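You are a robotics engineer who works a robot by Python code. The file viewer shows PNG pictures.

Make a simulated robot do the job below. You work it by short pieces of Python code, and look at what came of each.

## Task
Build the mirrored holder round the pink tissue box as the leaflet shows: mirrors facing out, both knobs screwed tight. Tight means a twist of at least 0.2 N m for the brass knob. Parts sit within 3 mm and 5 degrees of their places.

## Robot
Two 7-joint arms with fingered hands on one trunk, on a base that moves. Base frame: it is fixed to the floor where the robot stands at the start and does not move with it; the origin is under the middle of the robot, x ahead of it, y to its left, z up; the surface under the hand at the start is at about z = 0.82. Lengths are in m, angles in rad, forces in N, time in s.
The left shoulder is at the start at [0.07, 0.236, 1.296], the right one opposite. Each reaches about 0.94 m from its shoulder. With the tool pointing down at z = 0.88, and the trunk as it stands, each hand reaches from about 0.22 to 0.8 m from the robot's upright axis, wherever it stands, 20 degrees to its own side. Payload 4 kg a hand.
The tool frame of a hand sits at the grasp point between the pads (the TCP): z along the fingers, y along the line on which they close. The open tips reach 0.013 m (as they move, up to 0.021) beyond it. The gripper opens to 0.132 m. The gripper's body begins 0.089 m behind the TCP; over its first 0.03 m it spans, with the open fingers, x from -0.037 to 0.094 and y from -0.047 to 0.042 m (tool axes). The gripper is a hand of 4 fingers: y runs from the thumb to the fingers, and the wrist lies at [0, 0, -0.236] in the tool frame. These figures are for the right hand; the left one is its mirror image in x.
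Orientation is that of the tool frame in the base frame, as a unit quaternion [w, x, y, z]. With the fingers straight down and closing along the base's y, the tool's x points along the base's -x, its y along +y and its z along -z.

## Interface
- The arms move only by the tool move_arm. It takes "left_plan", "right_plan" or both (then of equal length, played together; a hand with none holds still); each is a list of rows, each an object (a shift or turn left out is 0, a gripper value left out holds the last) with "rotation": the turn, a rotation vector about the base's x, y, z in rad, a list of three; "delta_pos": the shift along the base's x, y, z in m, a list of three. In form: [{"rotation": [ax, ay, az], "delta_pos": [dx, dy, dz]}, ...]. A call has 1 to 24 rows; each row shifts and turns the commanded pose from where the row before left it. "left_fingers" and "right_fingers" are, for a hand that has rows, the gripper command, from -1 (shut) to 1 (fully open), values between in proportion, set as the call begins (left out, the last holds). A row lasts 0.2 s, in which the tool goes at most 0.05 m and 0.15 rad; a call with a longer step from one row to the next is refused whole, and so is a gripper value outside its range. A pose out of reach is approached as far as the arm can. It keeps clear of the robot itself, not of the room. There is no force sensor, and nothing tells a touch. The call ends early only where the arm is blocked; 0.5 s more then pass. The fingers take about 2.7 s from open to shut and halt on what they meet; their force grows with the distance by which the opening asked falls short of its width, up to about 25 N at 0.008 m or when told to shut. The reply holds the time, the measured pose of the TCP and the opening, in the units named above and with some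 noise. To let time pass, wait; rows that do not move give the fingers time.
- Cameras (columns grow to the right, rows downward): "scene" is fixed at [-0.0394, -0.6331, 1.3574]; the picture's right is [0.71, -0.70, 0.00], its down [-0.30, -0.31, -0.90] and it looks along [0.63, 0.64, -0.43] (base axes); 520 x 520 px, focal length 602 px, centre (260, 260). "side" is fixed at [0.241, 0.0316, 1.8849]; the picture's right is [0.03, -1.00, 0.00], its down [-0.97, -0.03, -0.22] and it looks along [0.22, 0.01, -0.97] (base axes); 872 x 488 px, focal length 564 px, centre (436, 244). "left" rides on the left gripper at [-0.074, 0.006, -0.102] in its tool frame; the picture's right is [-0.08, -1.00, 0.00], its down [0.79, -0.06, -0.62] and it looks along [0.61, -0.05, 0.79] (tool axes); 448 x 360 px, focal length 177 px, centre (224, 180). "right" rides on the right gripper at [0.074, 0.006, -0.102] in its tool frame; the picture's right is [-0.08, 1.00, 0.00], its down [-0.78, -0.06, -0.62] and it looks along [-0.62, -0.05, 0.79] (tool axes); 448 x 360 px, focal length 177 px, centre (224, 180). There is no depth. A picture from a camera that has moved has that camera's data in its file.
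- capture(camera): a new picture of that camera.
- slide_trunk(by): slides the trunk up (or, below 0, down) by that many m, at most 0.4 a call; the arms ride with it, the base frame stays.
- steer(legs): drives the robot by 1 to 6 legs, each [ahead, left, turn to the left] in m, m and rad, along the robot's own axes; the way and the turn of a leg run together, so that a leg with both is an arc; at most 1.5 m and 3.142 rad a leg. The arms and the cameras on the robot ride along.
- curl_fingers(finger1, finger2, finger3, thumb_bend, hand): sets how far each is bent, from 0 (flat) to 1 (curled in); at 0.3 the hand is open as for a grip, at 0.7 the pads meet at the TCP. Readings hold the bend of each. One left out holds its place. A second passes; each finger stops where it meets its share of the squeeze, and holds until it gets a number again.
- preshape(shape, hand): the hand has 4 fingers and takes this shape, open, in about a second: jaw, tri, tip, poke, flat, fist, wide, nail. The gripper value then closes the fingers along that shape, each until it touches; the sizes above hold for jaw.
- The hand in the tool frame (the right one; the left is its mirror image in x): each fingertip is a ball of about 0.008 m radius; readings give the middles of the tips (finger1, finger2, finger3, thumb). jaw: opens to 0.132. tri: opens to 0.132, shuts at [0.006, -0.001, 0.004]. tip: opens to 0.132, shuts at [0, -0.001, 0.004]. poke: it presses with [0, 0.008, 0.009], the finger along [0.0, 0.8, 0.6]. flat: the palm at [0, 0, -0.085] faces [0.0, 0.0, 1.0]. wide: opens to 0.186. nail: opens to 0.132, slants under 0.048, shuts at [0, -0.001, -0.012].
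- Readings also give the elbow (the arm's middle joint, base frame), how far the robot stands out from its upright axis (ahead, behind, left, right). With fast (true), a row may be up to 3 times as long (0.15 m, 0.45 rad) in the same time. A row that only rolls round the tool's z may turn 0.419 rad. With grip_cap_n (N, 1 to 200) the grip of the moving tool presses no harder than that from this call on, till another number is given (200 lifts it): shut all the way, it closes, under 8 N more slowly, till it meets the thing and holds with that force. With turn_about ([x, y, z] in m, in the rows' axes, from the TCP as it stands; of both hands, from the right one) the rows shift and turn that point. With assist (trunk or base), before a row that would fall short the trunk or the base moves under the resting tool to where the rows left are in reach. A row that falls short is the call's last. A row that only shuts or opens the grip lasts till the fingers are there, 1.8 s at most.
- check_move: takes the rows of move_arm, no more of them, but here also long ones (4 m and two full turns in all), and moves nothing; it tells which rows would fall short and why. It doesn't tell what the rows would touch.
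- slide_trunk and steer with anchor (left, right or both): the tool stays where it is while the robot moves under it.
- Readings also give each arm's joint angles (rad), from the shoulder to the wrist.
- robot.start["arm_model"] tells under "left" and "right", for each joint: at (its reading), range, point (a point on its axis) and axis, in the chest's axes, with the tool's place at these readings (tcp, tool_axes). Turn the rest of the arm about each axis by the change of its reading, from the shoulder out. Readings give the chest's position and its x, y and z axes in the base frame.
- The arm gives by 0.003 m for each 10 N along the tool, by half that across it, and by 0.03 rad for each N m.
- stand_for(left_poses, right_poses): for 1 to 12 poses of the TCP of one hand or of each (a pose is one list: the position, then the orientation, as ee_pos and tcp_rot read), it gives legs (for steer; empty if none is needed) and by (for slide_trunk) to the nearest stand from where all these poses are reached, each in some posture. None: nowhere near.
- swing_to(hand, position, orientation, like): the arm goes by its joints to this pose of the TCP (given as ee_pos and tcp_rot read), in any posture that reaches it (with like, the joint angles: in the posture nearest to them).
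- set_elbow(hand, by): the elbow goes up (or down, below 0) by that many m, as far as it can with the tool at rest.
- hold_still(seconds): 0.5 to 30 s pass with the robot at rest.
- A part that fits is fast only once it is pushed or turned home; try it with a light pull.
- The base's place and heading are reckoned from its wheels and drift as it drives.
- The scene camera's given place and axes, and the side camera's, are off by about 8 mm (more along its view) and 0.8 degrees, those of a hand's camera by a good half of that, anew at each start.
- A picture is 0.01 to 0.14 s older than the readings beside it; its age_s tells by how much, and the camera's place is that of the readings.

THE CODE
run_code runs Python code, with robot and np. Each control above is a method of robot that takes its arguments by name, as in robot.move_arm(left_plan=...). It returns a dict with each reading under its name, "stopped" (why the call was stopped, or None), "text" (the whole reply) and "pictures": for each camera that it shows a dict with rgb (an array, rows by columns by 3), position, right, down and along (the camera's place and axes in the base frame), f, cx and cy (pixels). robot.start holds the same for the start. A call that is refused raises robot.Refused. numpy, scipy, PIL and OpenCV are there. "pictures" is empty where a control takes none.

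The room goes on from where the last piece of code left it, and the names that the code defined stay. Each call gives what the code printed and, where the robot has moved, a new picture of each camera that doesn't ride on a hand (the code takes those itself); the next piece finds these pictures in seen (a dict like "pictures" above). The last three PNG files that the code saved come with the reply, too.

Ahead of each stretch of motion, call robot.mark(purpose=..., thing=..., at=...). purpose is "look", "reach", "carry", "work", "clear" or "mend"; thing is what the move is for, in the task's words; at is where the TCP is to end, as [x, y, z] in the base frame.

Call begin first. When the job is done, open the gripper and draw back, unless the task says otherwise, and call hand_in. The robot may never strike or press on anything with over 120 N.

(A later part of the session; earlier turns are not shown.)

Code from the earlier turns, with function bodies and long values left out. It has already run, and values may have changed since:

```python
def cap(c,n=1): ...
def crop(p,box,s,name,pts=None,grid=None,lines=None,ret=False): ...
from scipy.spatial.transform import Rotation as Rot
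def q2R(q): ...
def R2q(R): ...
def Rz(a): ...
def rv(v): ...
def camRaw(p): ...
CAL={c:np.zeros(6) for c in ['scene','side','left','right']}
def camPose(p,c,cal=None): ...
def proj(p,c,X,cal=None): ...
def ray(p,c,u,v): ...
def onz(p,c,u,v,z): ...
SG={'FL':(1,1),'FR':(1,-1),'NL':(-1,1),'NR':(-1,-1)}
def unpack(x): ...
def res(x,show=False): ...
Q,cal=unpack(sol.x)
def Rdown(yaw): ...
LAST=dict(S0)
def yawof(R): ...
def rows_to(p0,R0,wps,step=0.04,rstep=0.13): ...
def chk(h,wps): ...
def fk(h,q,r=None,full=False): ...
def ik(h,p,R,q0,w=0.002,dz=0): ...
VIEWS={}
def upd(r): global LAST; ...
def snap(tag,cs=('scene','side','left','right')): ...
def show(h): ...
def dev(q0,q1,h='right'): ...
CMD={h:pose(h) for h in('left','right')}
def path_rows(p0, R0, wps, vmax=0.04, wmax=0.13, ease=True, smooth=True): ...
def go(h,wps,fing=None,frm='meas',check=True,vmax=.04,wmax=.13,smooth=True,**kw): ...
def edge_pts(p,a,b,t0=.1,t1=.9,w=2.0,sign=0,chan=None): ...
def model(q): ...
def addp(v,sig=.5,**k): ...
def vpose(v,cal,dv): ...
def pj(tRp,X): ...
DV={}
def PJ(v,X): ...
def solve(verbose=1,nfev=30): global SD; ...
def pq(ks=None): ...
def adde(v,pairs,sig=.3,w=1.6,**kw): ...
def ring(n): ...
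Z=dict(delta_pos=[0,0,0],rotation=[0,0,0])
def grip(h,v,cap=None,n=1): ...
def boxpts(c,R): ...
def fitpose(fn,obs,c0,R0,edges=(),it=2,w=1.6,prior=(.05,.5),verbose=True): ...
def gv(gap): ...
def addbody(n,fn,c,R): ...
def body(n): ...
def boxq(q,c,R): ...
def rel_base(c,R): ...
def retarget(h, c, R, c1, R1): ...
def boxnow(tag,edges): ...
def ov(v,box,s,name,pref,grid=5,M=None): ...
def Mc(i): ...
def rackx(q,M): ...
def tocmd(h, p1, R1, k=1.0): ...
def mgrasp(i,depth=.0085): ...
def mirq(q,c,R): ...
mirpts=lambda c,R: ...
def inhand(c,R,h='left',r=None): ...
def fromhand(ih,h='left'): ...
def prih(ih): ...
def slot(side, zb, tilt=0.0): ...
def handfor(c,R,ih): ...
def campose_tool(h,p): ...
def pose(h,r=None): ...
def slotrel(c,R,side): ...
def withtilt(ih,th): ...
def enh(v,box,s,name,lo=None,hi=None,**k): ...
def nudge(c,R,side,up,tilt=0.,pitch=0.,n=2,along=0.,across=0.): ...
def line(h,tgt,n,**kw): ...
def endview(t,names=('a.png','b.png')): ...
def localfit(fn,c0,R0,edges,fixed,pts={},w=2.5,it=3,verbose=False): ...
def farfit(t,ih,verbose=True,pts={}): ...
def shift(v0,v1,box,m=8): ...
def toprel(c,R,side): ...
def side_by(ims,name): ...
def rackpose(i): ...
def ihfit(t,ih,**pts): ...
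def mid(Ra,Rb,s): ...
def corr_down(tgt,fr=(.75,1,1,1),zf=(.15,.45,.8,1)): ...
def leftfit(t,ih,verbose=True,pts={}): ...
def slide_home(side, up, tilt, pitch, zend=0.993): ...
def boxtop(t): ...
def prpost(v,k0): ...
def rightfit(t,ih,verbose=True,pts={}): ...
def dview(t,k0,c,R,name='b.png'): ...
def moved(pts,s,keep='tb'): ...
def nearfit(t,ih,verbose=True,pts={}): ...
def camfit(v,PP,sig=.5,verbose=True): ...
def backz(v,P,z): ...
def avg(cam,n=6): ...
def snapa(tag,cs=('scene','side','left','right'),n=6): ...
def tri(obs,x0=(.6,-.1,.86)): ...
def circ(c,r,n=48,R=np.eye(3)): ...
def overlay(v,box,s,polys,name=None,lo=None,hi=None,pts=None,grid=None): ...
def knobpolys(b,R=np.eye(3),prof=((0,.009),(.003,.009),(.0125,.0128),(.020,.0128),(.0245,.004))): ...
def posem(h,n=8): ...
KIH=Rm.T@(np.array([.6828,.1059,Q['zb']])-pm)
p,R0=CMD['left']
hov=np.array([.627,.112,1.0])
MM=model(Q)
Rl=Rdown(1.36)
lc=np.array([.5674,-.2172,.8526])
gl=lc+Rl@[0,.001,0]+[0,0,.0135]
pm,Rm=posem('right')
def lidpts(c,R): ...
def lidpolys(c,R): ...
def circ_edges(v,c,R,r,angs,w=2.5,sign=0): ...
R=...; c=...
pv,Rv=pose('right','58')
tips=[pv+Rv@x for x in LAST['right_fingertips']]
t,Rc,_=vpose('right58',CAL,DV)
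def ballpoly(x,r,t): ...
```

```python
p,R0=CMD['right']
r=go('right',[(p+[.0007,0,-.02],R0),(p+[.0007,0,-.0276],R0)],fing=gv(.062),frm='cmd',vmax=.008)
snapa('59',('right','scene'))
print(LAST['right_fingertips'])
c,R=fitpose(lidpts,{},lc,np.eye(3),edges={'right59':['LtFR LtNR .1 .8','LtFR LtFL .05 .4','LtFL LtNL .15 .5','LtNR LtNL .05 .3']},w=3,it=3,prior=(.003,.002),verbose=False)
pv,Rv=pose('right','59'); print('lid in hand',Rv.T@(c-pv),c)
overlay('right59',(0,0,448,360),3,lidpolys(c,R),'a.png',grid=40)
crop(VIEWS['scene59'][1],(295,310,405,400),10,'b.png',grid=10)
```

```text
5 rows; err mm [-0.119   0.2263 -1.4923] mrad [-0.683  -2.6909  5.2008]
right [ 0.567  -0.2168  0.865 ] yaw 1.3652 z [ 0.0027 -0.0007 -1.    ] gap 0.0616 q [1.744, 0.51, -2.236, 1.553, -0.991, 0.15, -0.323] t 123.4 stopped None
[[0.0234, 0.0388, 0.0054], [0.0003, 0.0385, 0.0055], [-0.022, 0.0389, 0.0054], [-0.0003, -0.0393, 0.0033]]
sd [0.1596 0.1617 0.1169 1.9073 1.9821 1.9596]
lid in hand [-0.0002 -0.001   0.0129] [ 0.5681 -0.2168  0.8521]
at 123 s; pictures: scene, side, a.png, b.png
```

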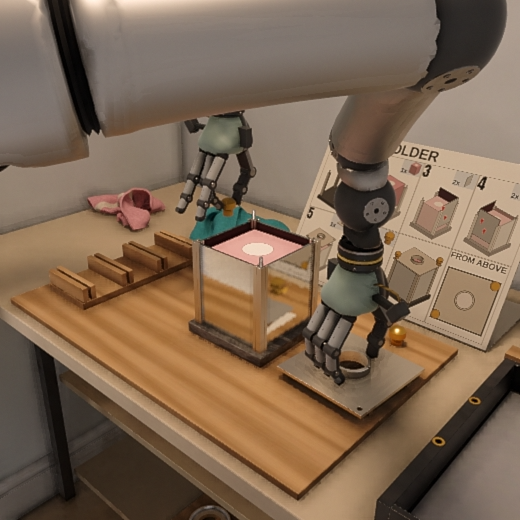

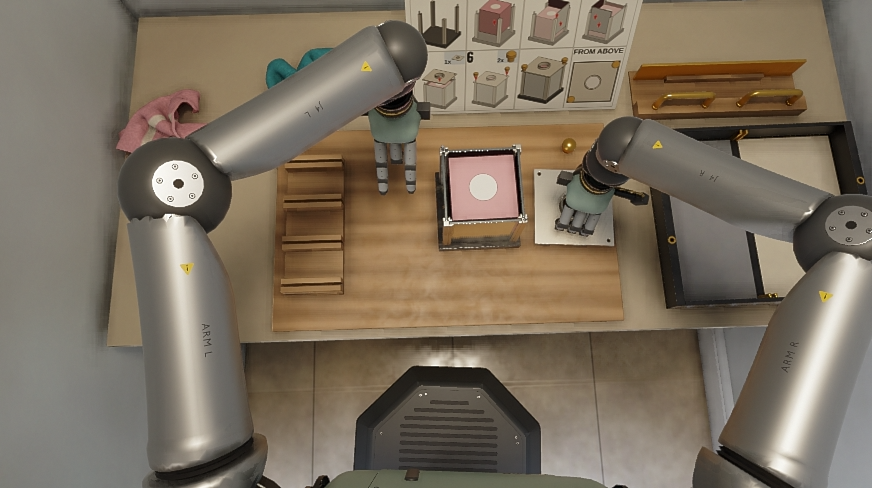

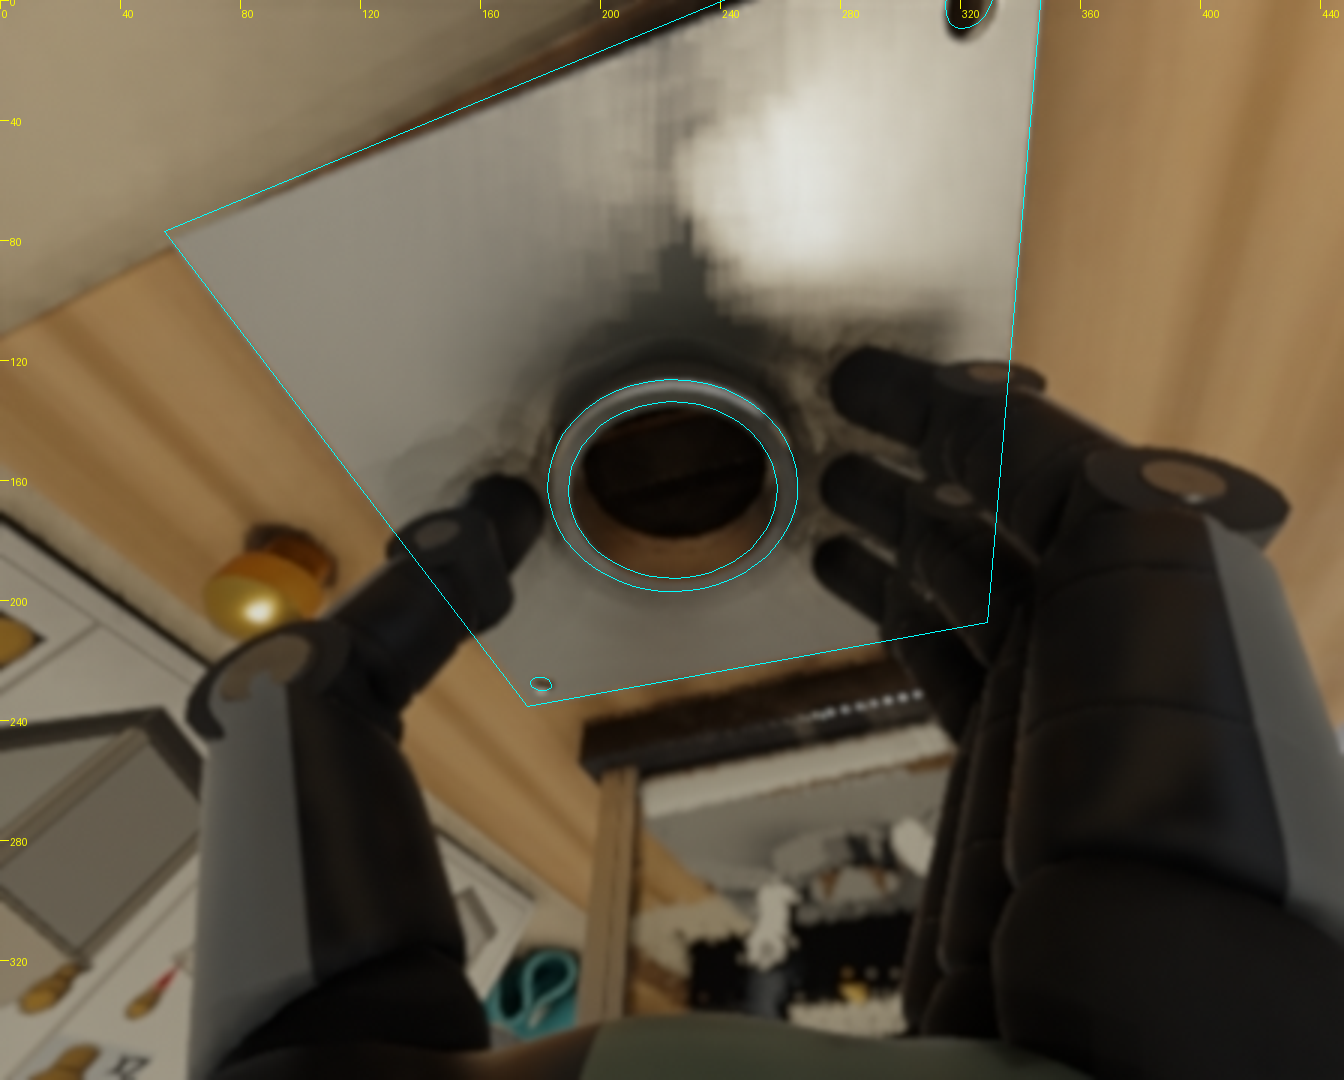

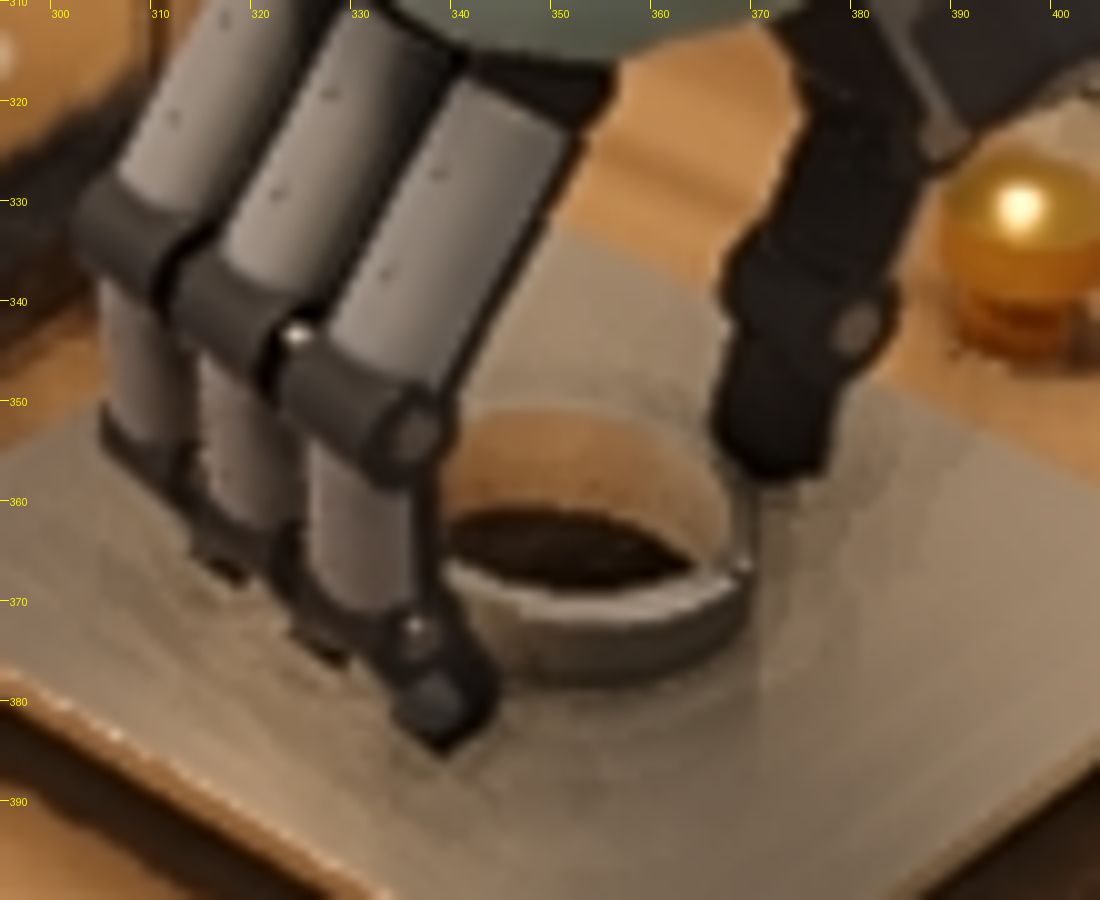

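```python
r=grip('right',-1,20)
snapa('60',('right','scene','side'))
LE=['LtFR LtNR .1 .75','LtFR LtFL .05 .4','LtFL LtNL .15 .45','LtNR LtNL .1 .3']
c,R=fitpose(lidpts,{},c+[0,.001,0],R,edges={'right60':LE},w=4,it=4,prior=(.003,.01))
pv,Rv=pose('right','60'); print('lid in hand',Rv.T@(c-pv),c,Rot.from_matrix(R).as_rotvec())
overlay('right60',(0,0,448,360),3,lidpolys(c,R),'a.png',grid=40)
overlay('scene60',(270,315,440,425),8,lidpolys(lc,np.eye(3))[2:],'b.png')
```

```text
right [ 0.5669 -0.2166  0.8652] yaw 1.3652 z [ 0.0025 -0.0006 -1.    ] gap 0.0488 q [1.744, 0.508, -2.236, 1.553, -0.991, 0.152, -0.323] t 124.5 stopped None
[0.59, 0.55, 0.58, 0.53] [[0.0226, 0.0273, 0.0046], [-0.0005, 0.0337, 0.0046], [-0.0222, 0.0277, 0.0053], [-0.0003, -0.0367, 0.0032]]
   right60 LtFR LtNR [ 0.1 -0.1  0.1 -0. ]
   right60 LtFR LtFL [-0.  0. -0.  0.  0. -0.]
   right60 LtFL LtNL [ 0.1 -0.1 -0.1  0. ]
   right60 LtNR LtNL [-0. -0.  0.]
sd [0.4279 0.072  0.1929 1.6961 7.8833 2.678 ]
lid in hand [-0.0008 -0.0007  0.0132] [ 0.5678 -0.216   0.852 ] [0.002  0.0005 0.002 ]
at 124 s; pictures: scene, side, a.png, b.png
```

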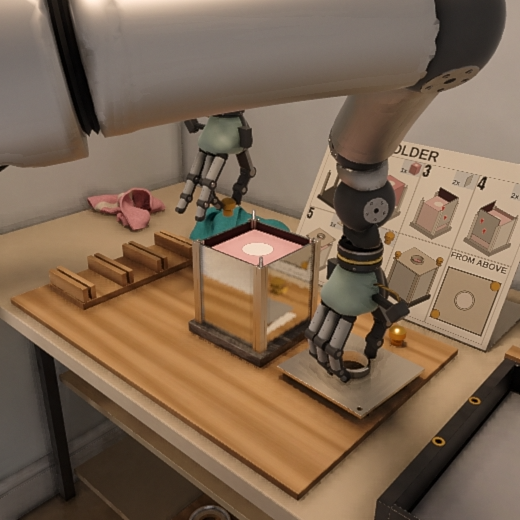

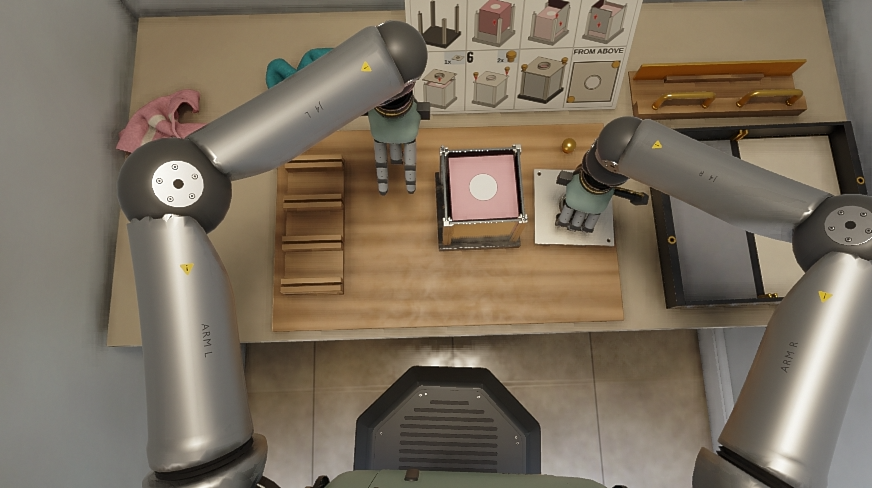

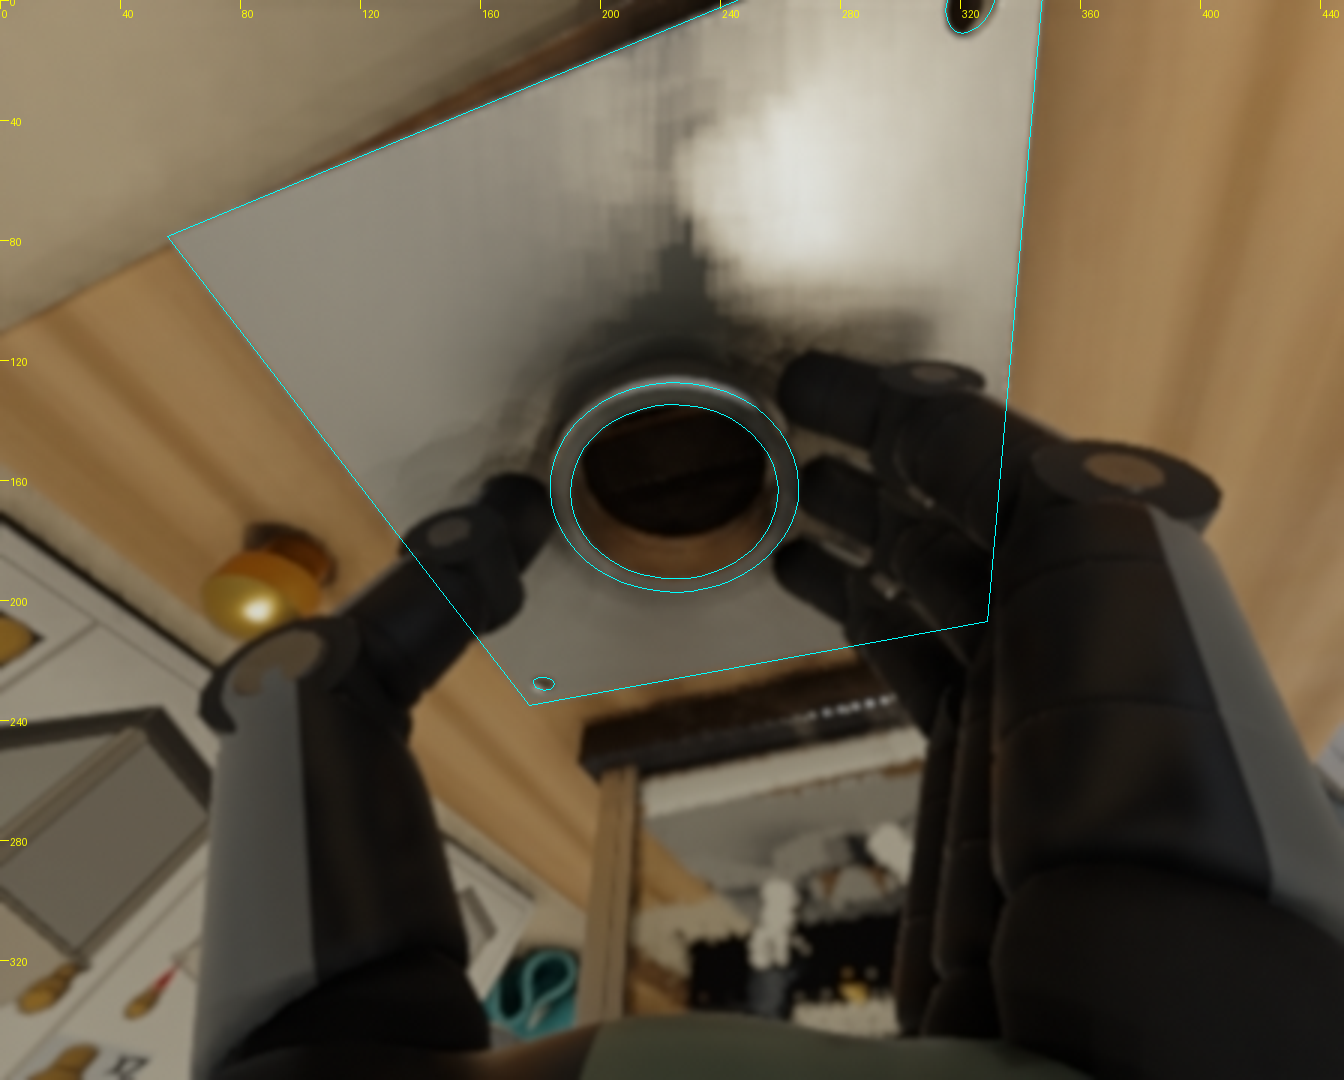

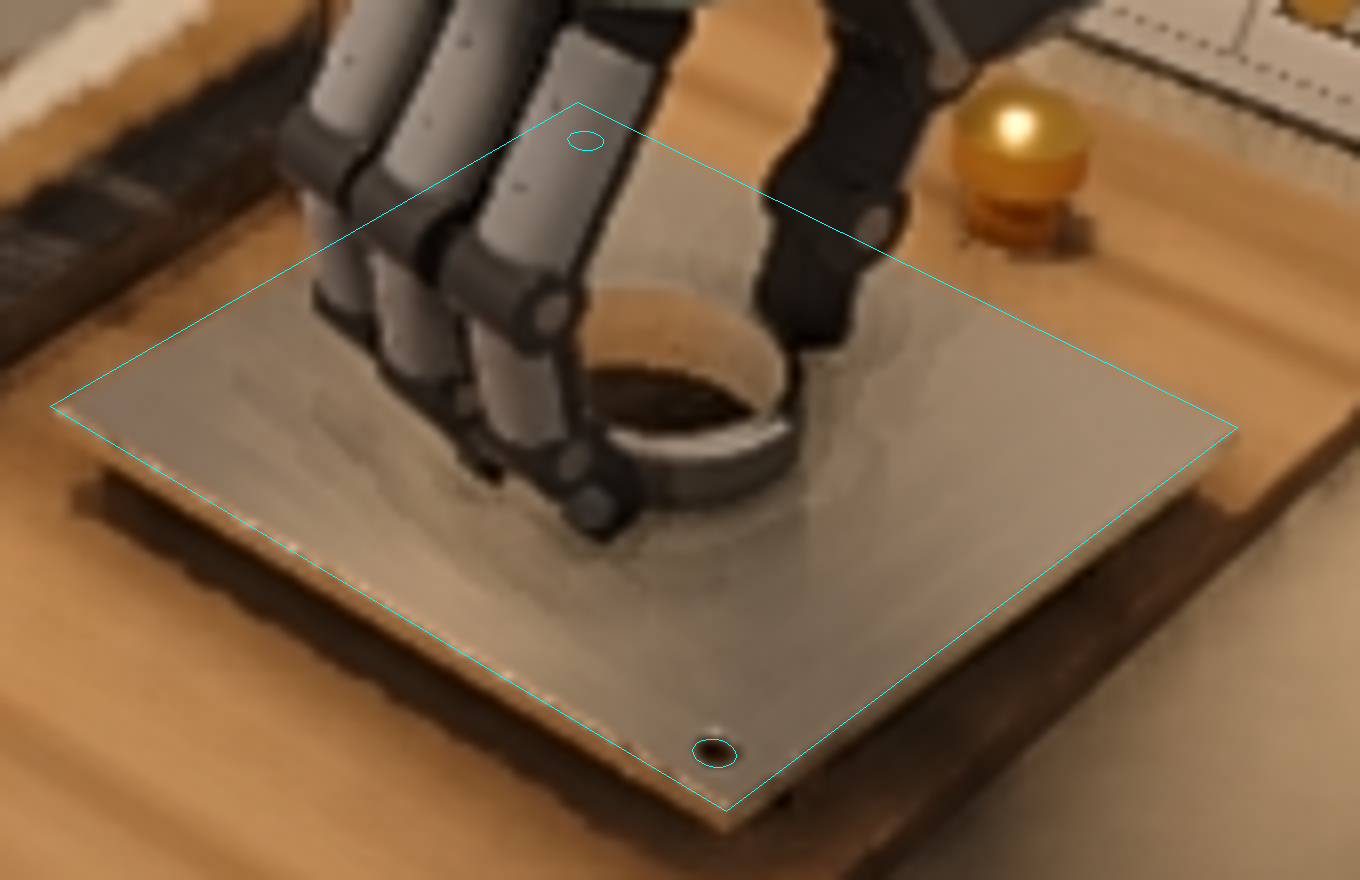

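```python
LIH=(Rv.T@(c-pv),Rv.T@R)
p,R0=CMD['right']
robot.mark(purpose='carry',thing='lid',at=[Q['ax'],Q['ay'],1.01])
rows=[dict(delta_pos=[0,0,z],rotation=[0,0,0]) for z in(.004,.008,.012,.014,.008)]
r=upd(robot.move_arm(right_plan=rows)); CMD['right']=(p+[0,0,.046],R0); show('right'); print(r['right_fingertips'])
snapa('61',('right','scene','side'))
c,R=fitpose(lidpts,{},*fromhand(LIH,'right'),edges={'right61':LE},w=4,it=4,prior=(.003,.02))
pv,Rv=pose('right','61'); print('lid in hand',Rv.T@(c-pv),c,Rot.from_matrix(R).as_rotvec())
overlay('right61',(0,0,448,360),3,lidpolys(c,R),'a.png',grid=40)
overlay('scene61',(270,280,440,425),7,lidpolys(c,R)[2:],'b.png')
```

```text
right [ 0.5672 -0.2176  0.9116] yaw 1.3635 z [ 0.0036 -0.0035 -1.    ] gap 0.0166 q [1.826, 0.538, -2.203, 1.609, -1.063, 0.192, -0.311] t 126.0 stopped None
[[0.0228, 0.0119, 0.0053], [-0.0001, 0.0189, 0.0048], [-0.0233, 0.0113, 0.0049], [-0.0007, -0.0199, 0.0032]]
   right61 LtFR LtNR [ 0.1 -0.1]
   right61 LtFR LtFL [-0.   0.  -0.1 -0.1  0.   0.2]
   right61 LtFL LtNL [ 0.1  0.  -0.1]
sd [ 1.2549  0.2766  0.8412 12.1218 15.1381  8.5163]
lid in hand [ 0.     -0.0014  0.014 ] [ 0.5686 -0.218   0.8977] [ 0.007  -0.0058  0.0545]
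at 126 s; pictures: scene, side, a.png, b.png
```

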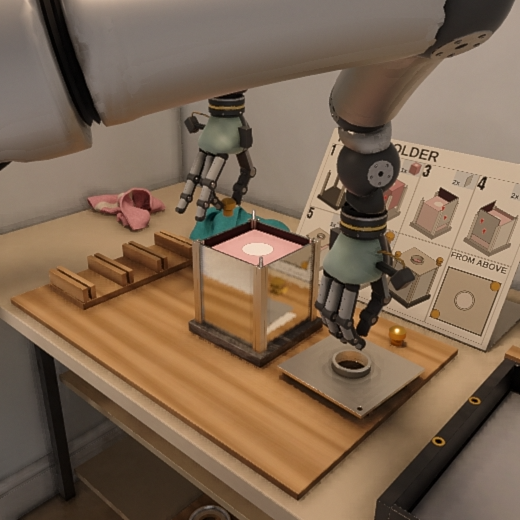

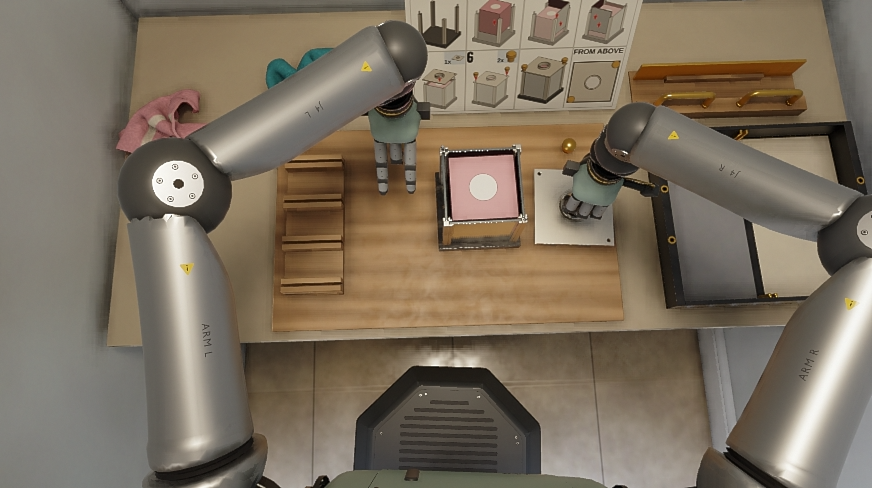

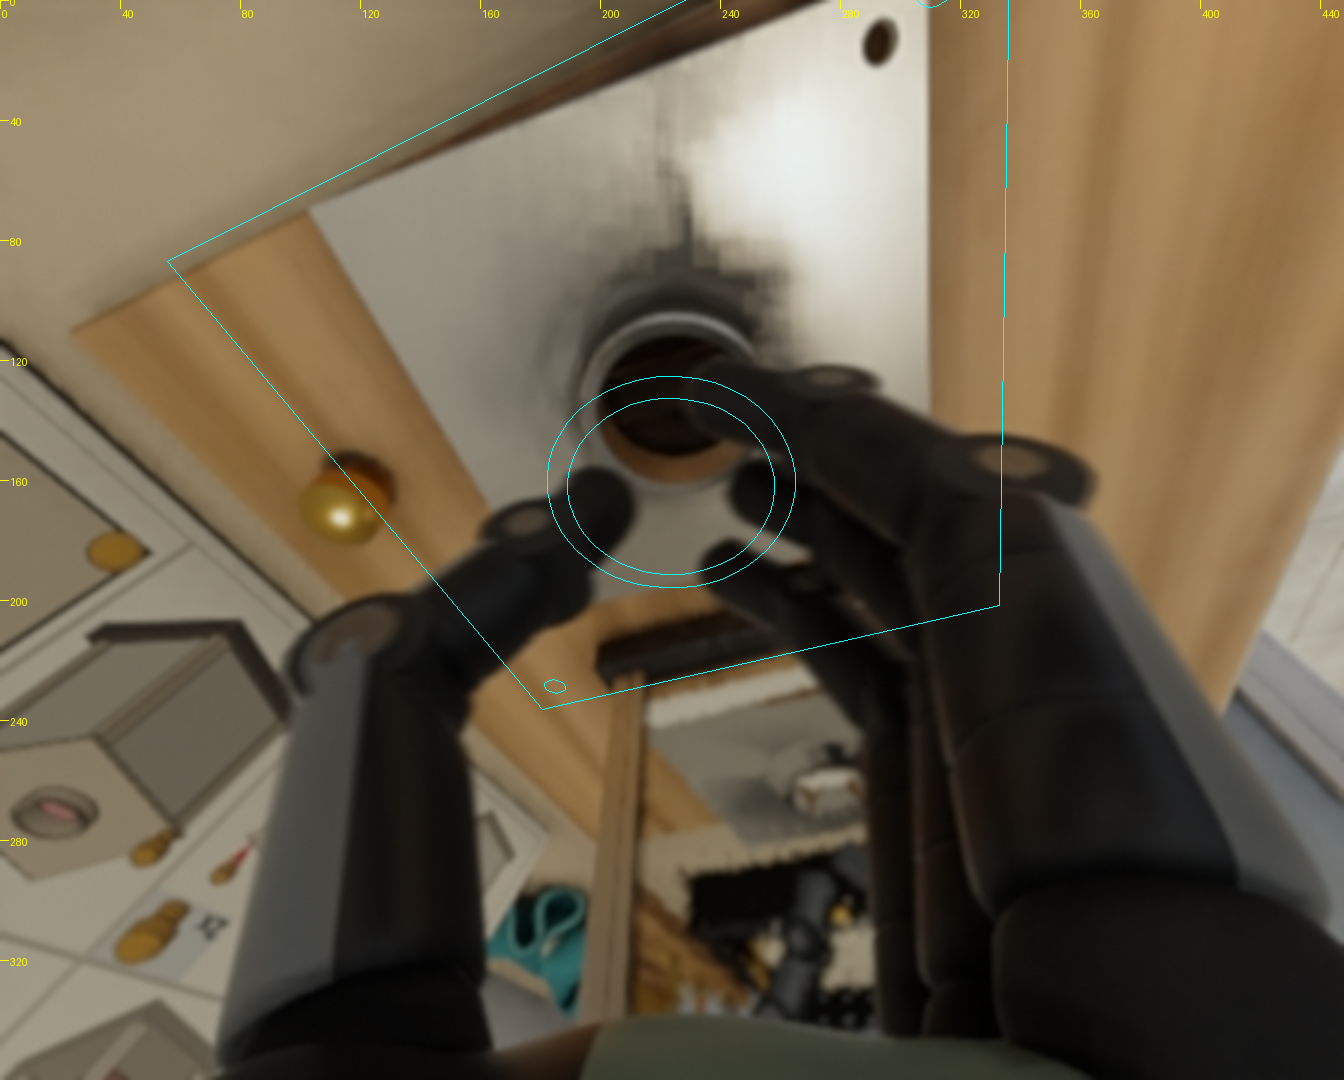

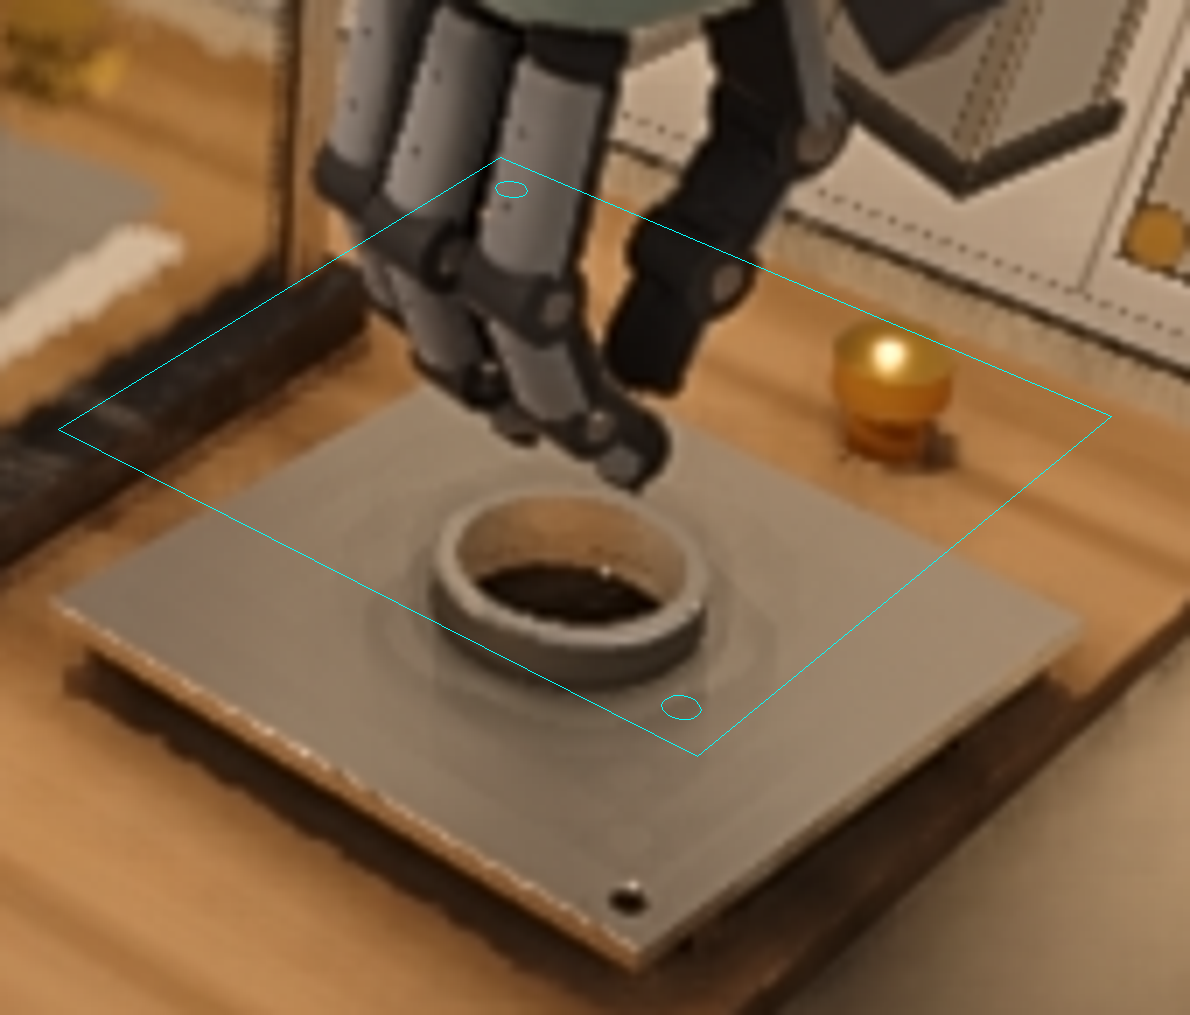

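```python
for v0,v1,b in(('side57','side61',(600,232,618,250)),('side57','side61',(530,165,548,183)),('side57','side61',(530,235,548,250)),('scene57','scene61',(350,400,370,420)),('scene57','scene61',(274,358,292,374)),('side57','side60',(600,232,618,250)),('side57','side60',(530,165,548,183))):
    print(v0,v1,b,shift(v0,v1,b))
side_by([crop(VIEWS['right59'][1],(150,100,330,220),4,None,grid=10,ret=True),enh('right60',(150,100,330,220),4,None,lo=0,hi=110,grid=10,ret=True)],'a.png')
enh('right61',(150,100,330,220),7,'b.png',lo=0,hi=110,grid=10)
enh('left56',(150,120,310,220),8,'c.png',lo=0,hi=90,grid=10)
```

```text
side57 side61 (600, 232, 618, 250) [ 0.0004 -0.1646]
side57 side61 (530, 165, 548, 183) [ 0.0509 -0.13  ]
side57 side61 (530, 235, 548, 250) [ 0.0367 -0.2301]
scene57 scene61 (350, 400, 370, 420) [ 0.0787 -0.031 ]
scene57 scene61 (274, 358, 292, 374) [ 0.161  -0.1425]
side57 side60 (600, 232, 618, 250) [-0.0394  0.102 ]
side57 side60 (530, 165, 548, 183) [-0.0044  0.0038]
at 126 s; pictures: a.png, b.png, c.png
```

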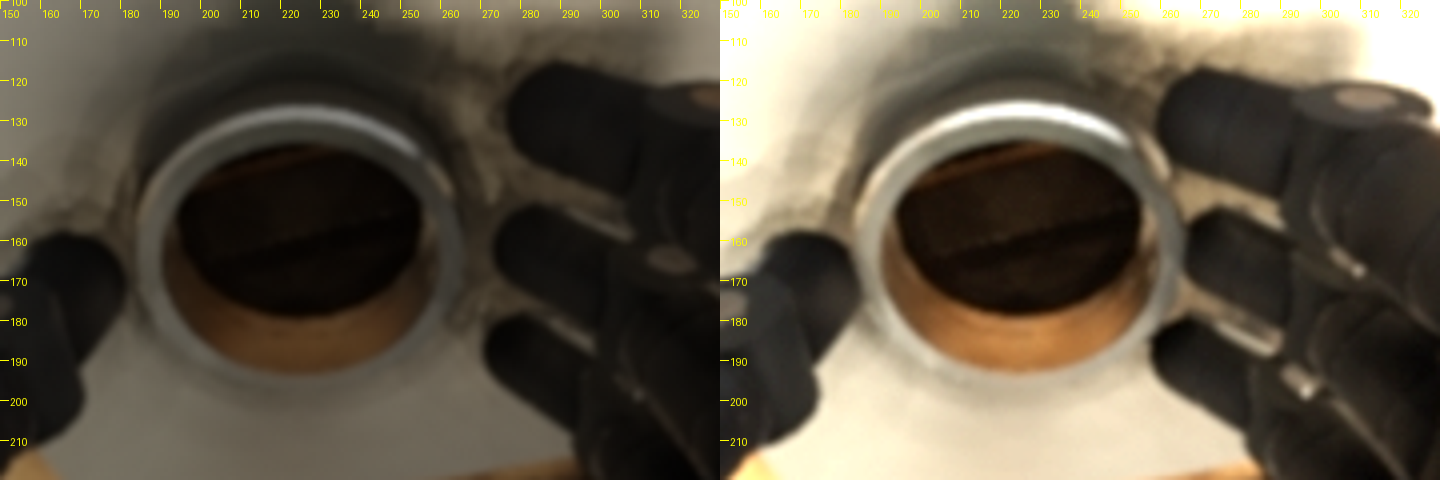

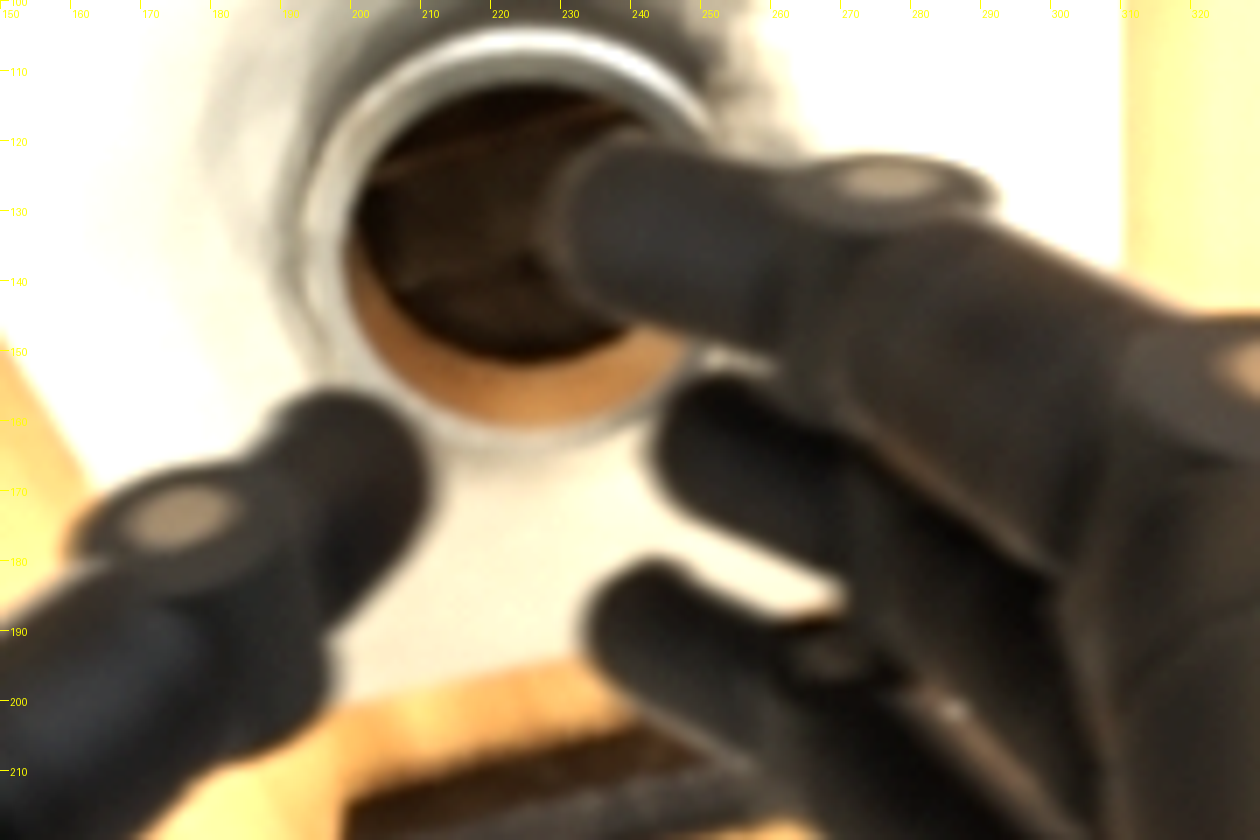

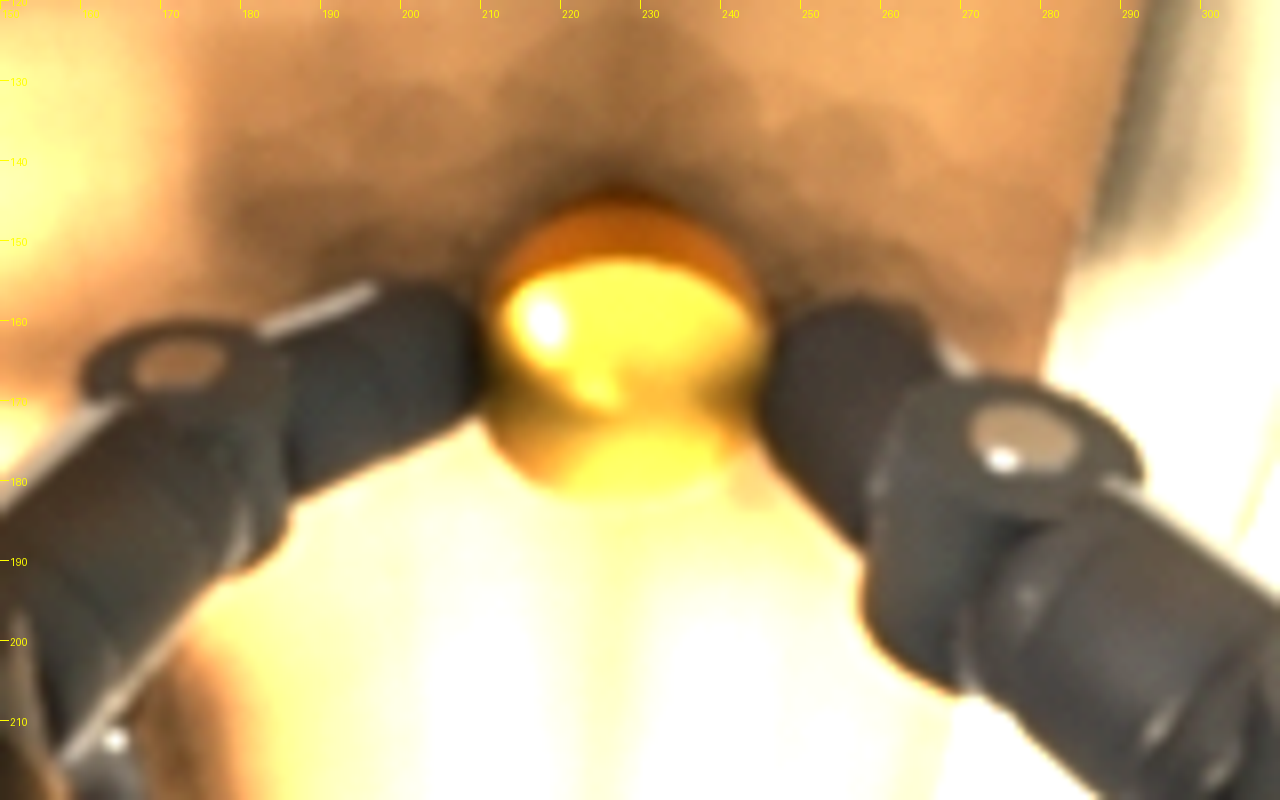

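```python
p,R0=CMD['right']
R1=Rdown(1.53)@rv([-.024,0,0])
# keep the pinch centre over the collar
pc=p+R0@[0,-.001,.005]+[.0003,0,-.0485]; p1=pc-R1@[0,-.001,.005]
robot.mark(purpose='mend',thing='lid',at=p1.tolist())
dz=np.array([3,4,4,4,4,5,9,8,5,2.5]); dz=dz/dz.sum()*(p1[2]-p[2]); fr=np.array([.1,.2,.2,.2,.2,.1,0,0,0,0]); a=Rot.from_matrix(R1@R0.T).as_rotvec()
rows=[dict(delta_pos=[(p1-p)[0]*f,(p1-p)[1]*f,z],rotation=(a*f).tolist()) for f,z in zip(fr,dz)]
r=upd(robot.move_arm(right_plan=rows,right_fingers=gv(.063))); CMD['right']=(p1,R1); show('right'); print(r['right_fingertips'])
snapa('62',('right','scene'))
LE=['LtFR LtNR .1 .85','LtFR LtFL .05 .4','LtFL LtNL .15 .5','LtNR LtNL .03 .2']
c,R=fitpose(lidpts,{},lc+[.0005,.001,-.0003],np.eye(3),edges={'right62':LE},w=4,it=4,prior=(.003,.002))
pv,Rv=pose('right','62'); print('lid in hand',Rv.T@(c-pv),c,'err',pv-p1)
overlay('right62',(0,0,448,360),3,lidpolys(c,R),'a.png',grid=40)
crop(VIEWS['scene62'][1],(295,310,405,400),10,'b.png',grid=10)
```

```text
right [ 0.5674 -0.2169  0.8652] yaw 1.5366 z [-0.0111 -0.0011 -0.9999] gap 0.062 q [1.724, 0.508, -2.211, 1.525, -1.016, 0.164, -0.517] t 128.9 stopped None
[[0.0224, 0.0391, 0.0053], [0.0005, 0.0393, 0.0056], [-0.0226, 0.0394, 0.0045], [-0.0005, -0.041, 0.003]]
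   right62 LtFR LtNR [ 0.1  0.1  0.  -0.5  0.1]
   right62 LtFR LtFL [ 0.   0.1  0.   0.  -0.  -0. ]
   right62 LtFL LtNL [-0.  -0.1 -0.  -0.  -0. ]
   right62 LtNR LtNL [-0.1 -0.   0. ]
sd [0.146  0.0568 0.089  1.2567 1.9654 1.4321]
lid in hand [-0.0004 -0.0003  0.0126] [ 0.5676 -0.2165  0.8527] err [-0.0001  0.0003  0.0012]
at 129 s; pictures: scene, side, a.png, b.png
```

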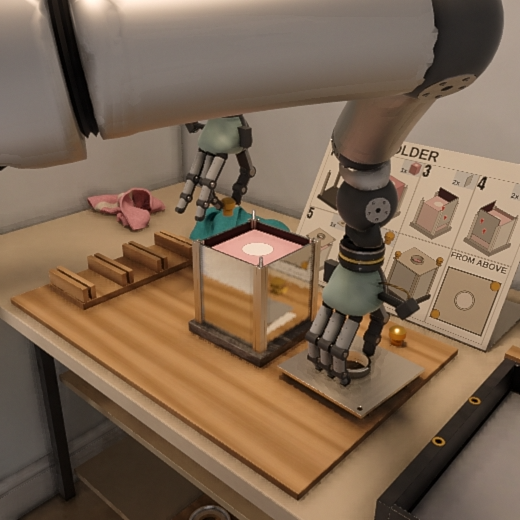

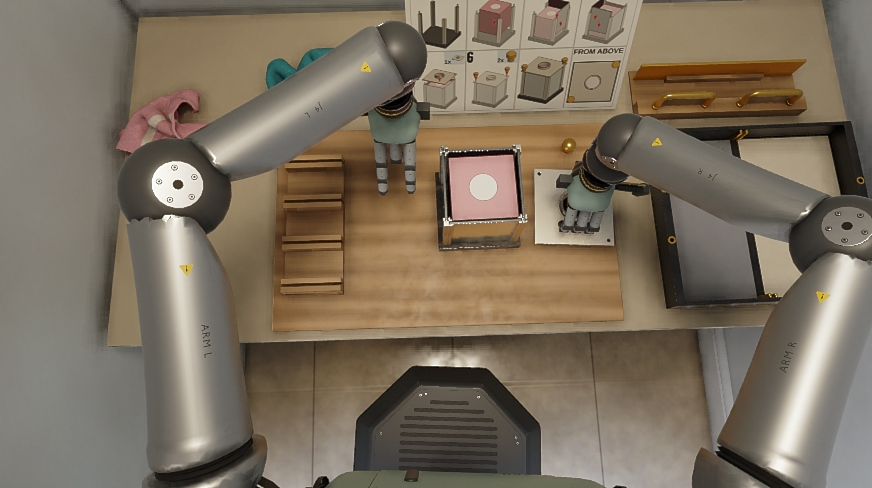

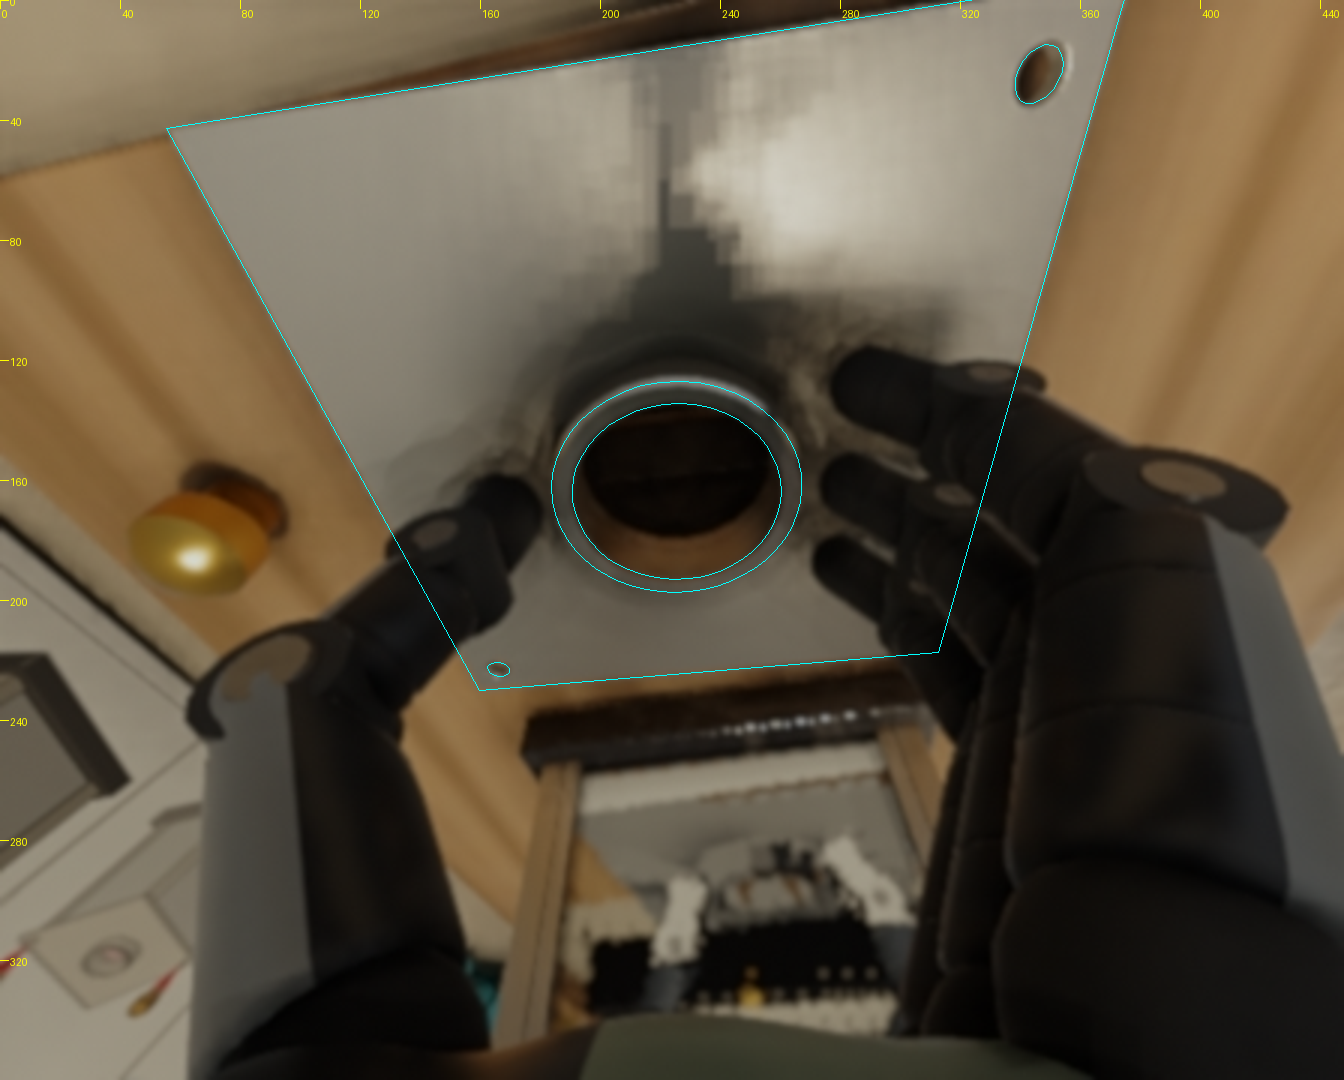

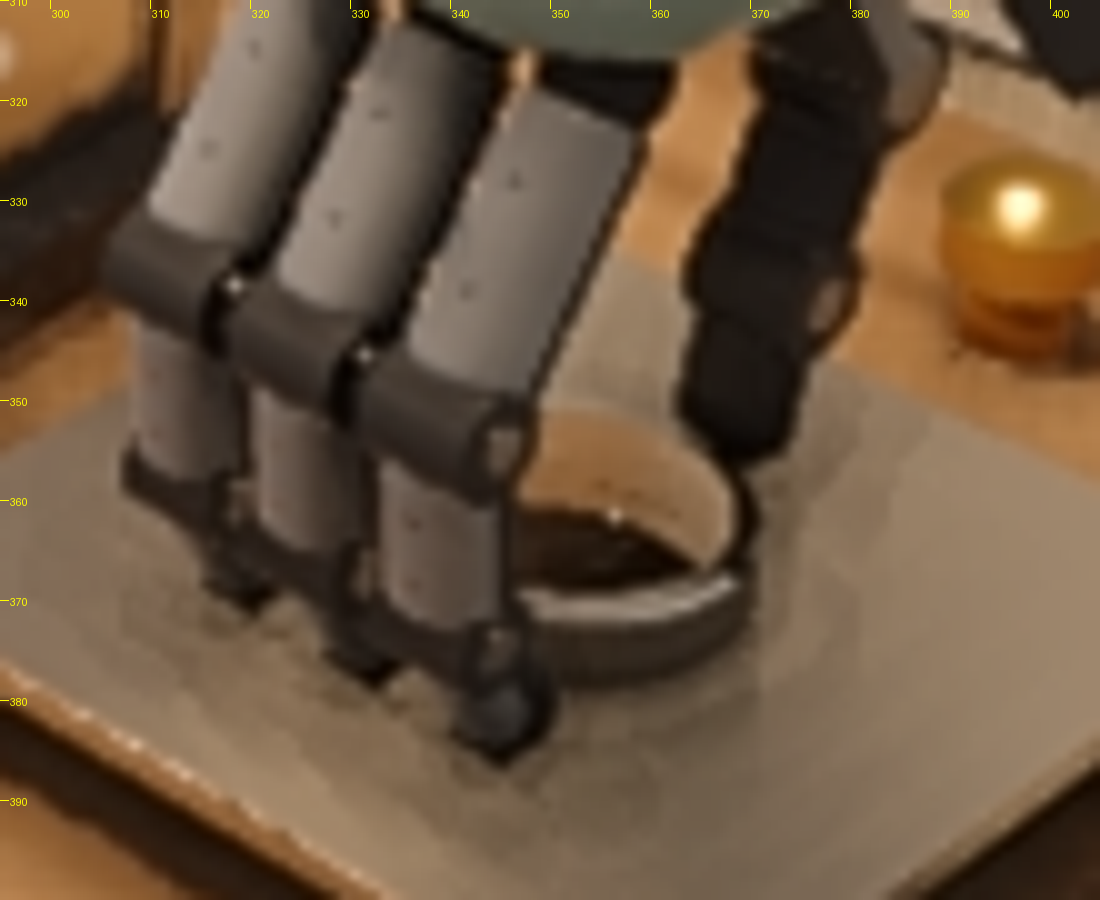

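```python
p,R0=CMD['right']; a=R0@[-.012,0,0]
r=upd(robot.move_arm(right_plan=[dict(delta_pos=[0,0,.0012],rotation=a.tolist())]+[Z]*4,right_fingers=-1,grip_cap_n=25)); CMD['right']=(p+[0,0,.0012],rv(a)@R0)
show('right'); print(r['right_fingertips'],r['right_bend'])
snapa('63',('right','scene'))
c,R=fitpose(lidpts,{},c,R,edges={'right63':LE},w=4,it=4,prior=(.003,.01),verbose=False)
pv,Rv=pose('right','63'); print('lid in hand',Rv.T@(c-pv),c,Rot.from_matrix(R).as_rotvec(),'err',pv-CMD['right'][0])
side_by([enh('right60',(160,105,300,205),5,None,lo=0,hi=110,grid=10,ret=True),enh('right63',(160,105,300,205),5,None,lo=0,hi=110,grid=10,ret=True)],'a.png')
crop(VIEWS['scene63'][1],(295,310,405,400),10,'b.png',grid=10)
```

```text
right [ 0.5684 -0.2168  0.8655] yaw 1.5335 z [-0.0233  0.0014 -0.9997] gap 0.0468 q [1.723, 0.503, -2.21, 1.511, -1.021, 0.183, -0.524] t 130.4 stopped None
[[0.0225, 0.026, 0.0065], [-0.0004, 0.0355, 0.0045], [-0.0225, 0.0236, 0.006], [0.0004, -0.0374, 0.0036]] [0.59, 0.54, 0.6, 0.54]
sd [0.3982 0.0643 0.1329 1.8204 7.1274 1.972 ]
lid in hand [-0.0004 -0.0002  0.0133] [ 0.5682 -0.2165  0.8522] [-0.0019 -0.0007 -0.0005] err [0.0008 0.0003 0.0003]
at 130 s; pictures: scene, side, a.png, b.png
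```

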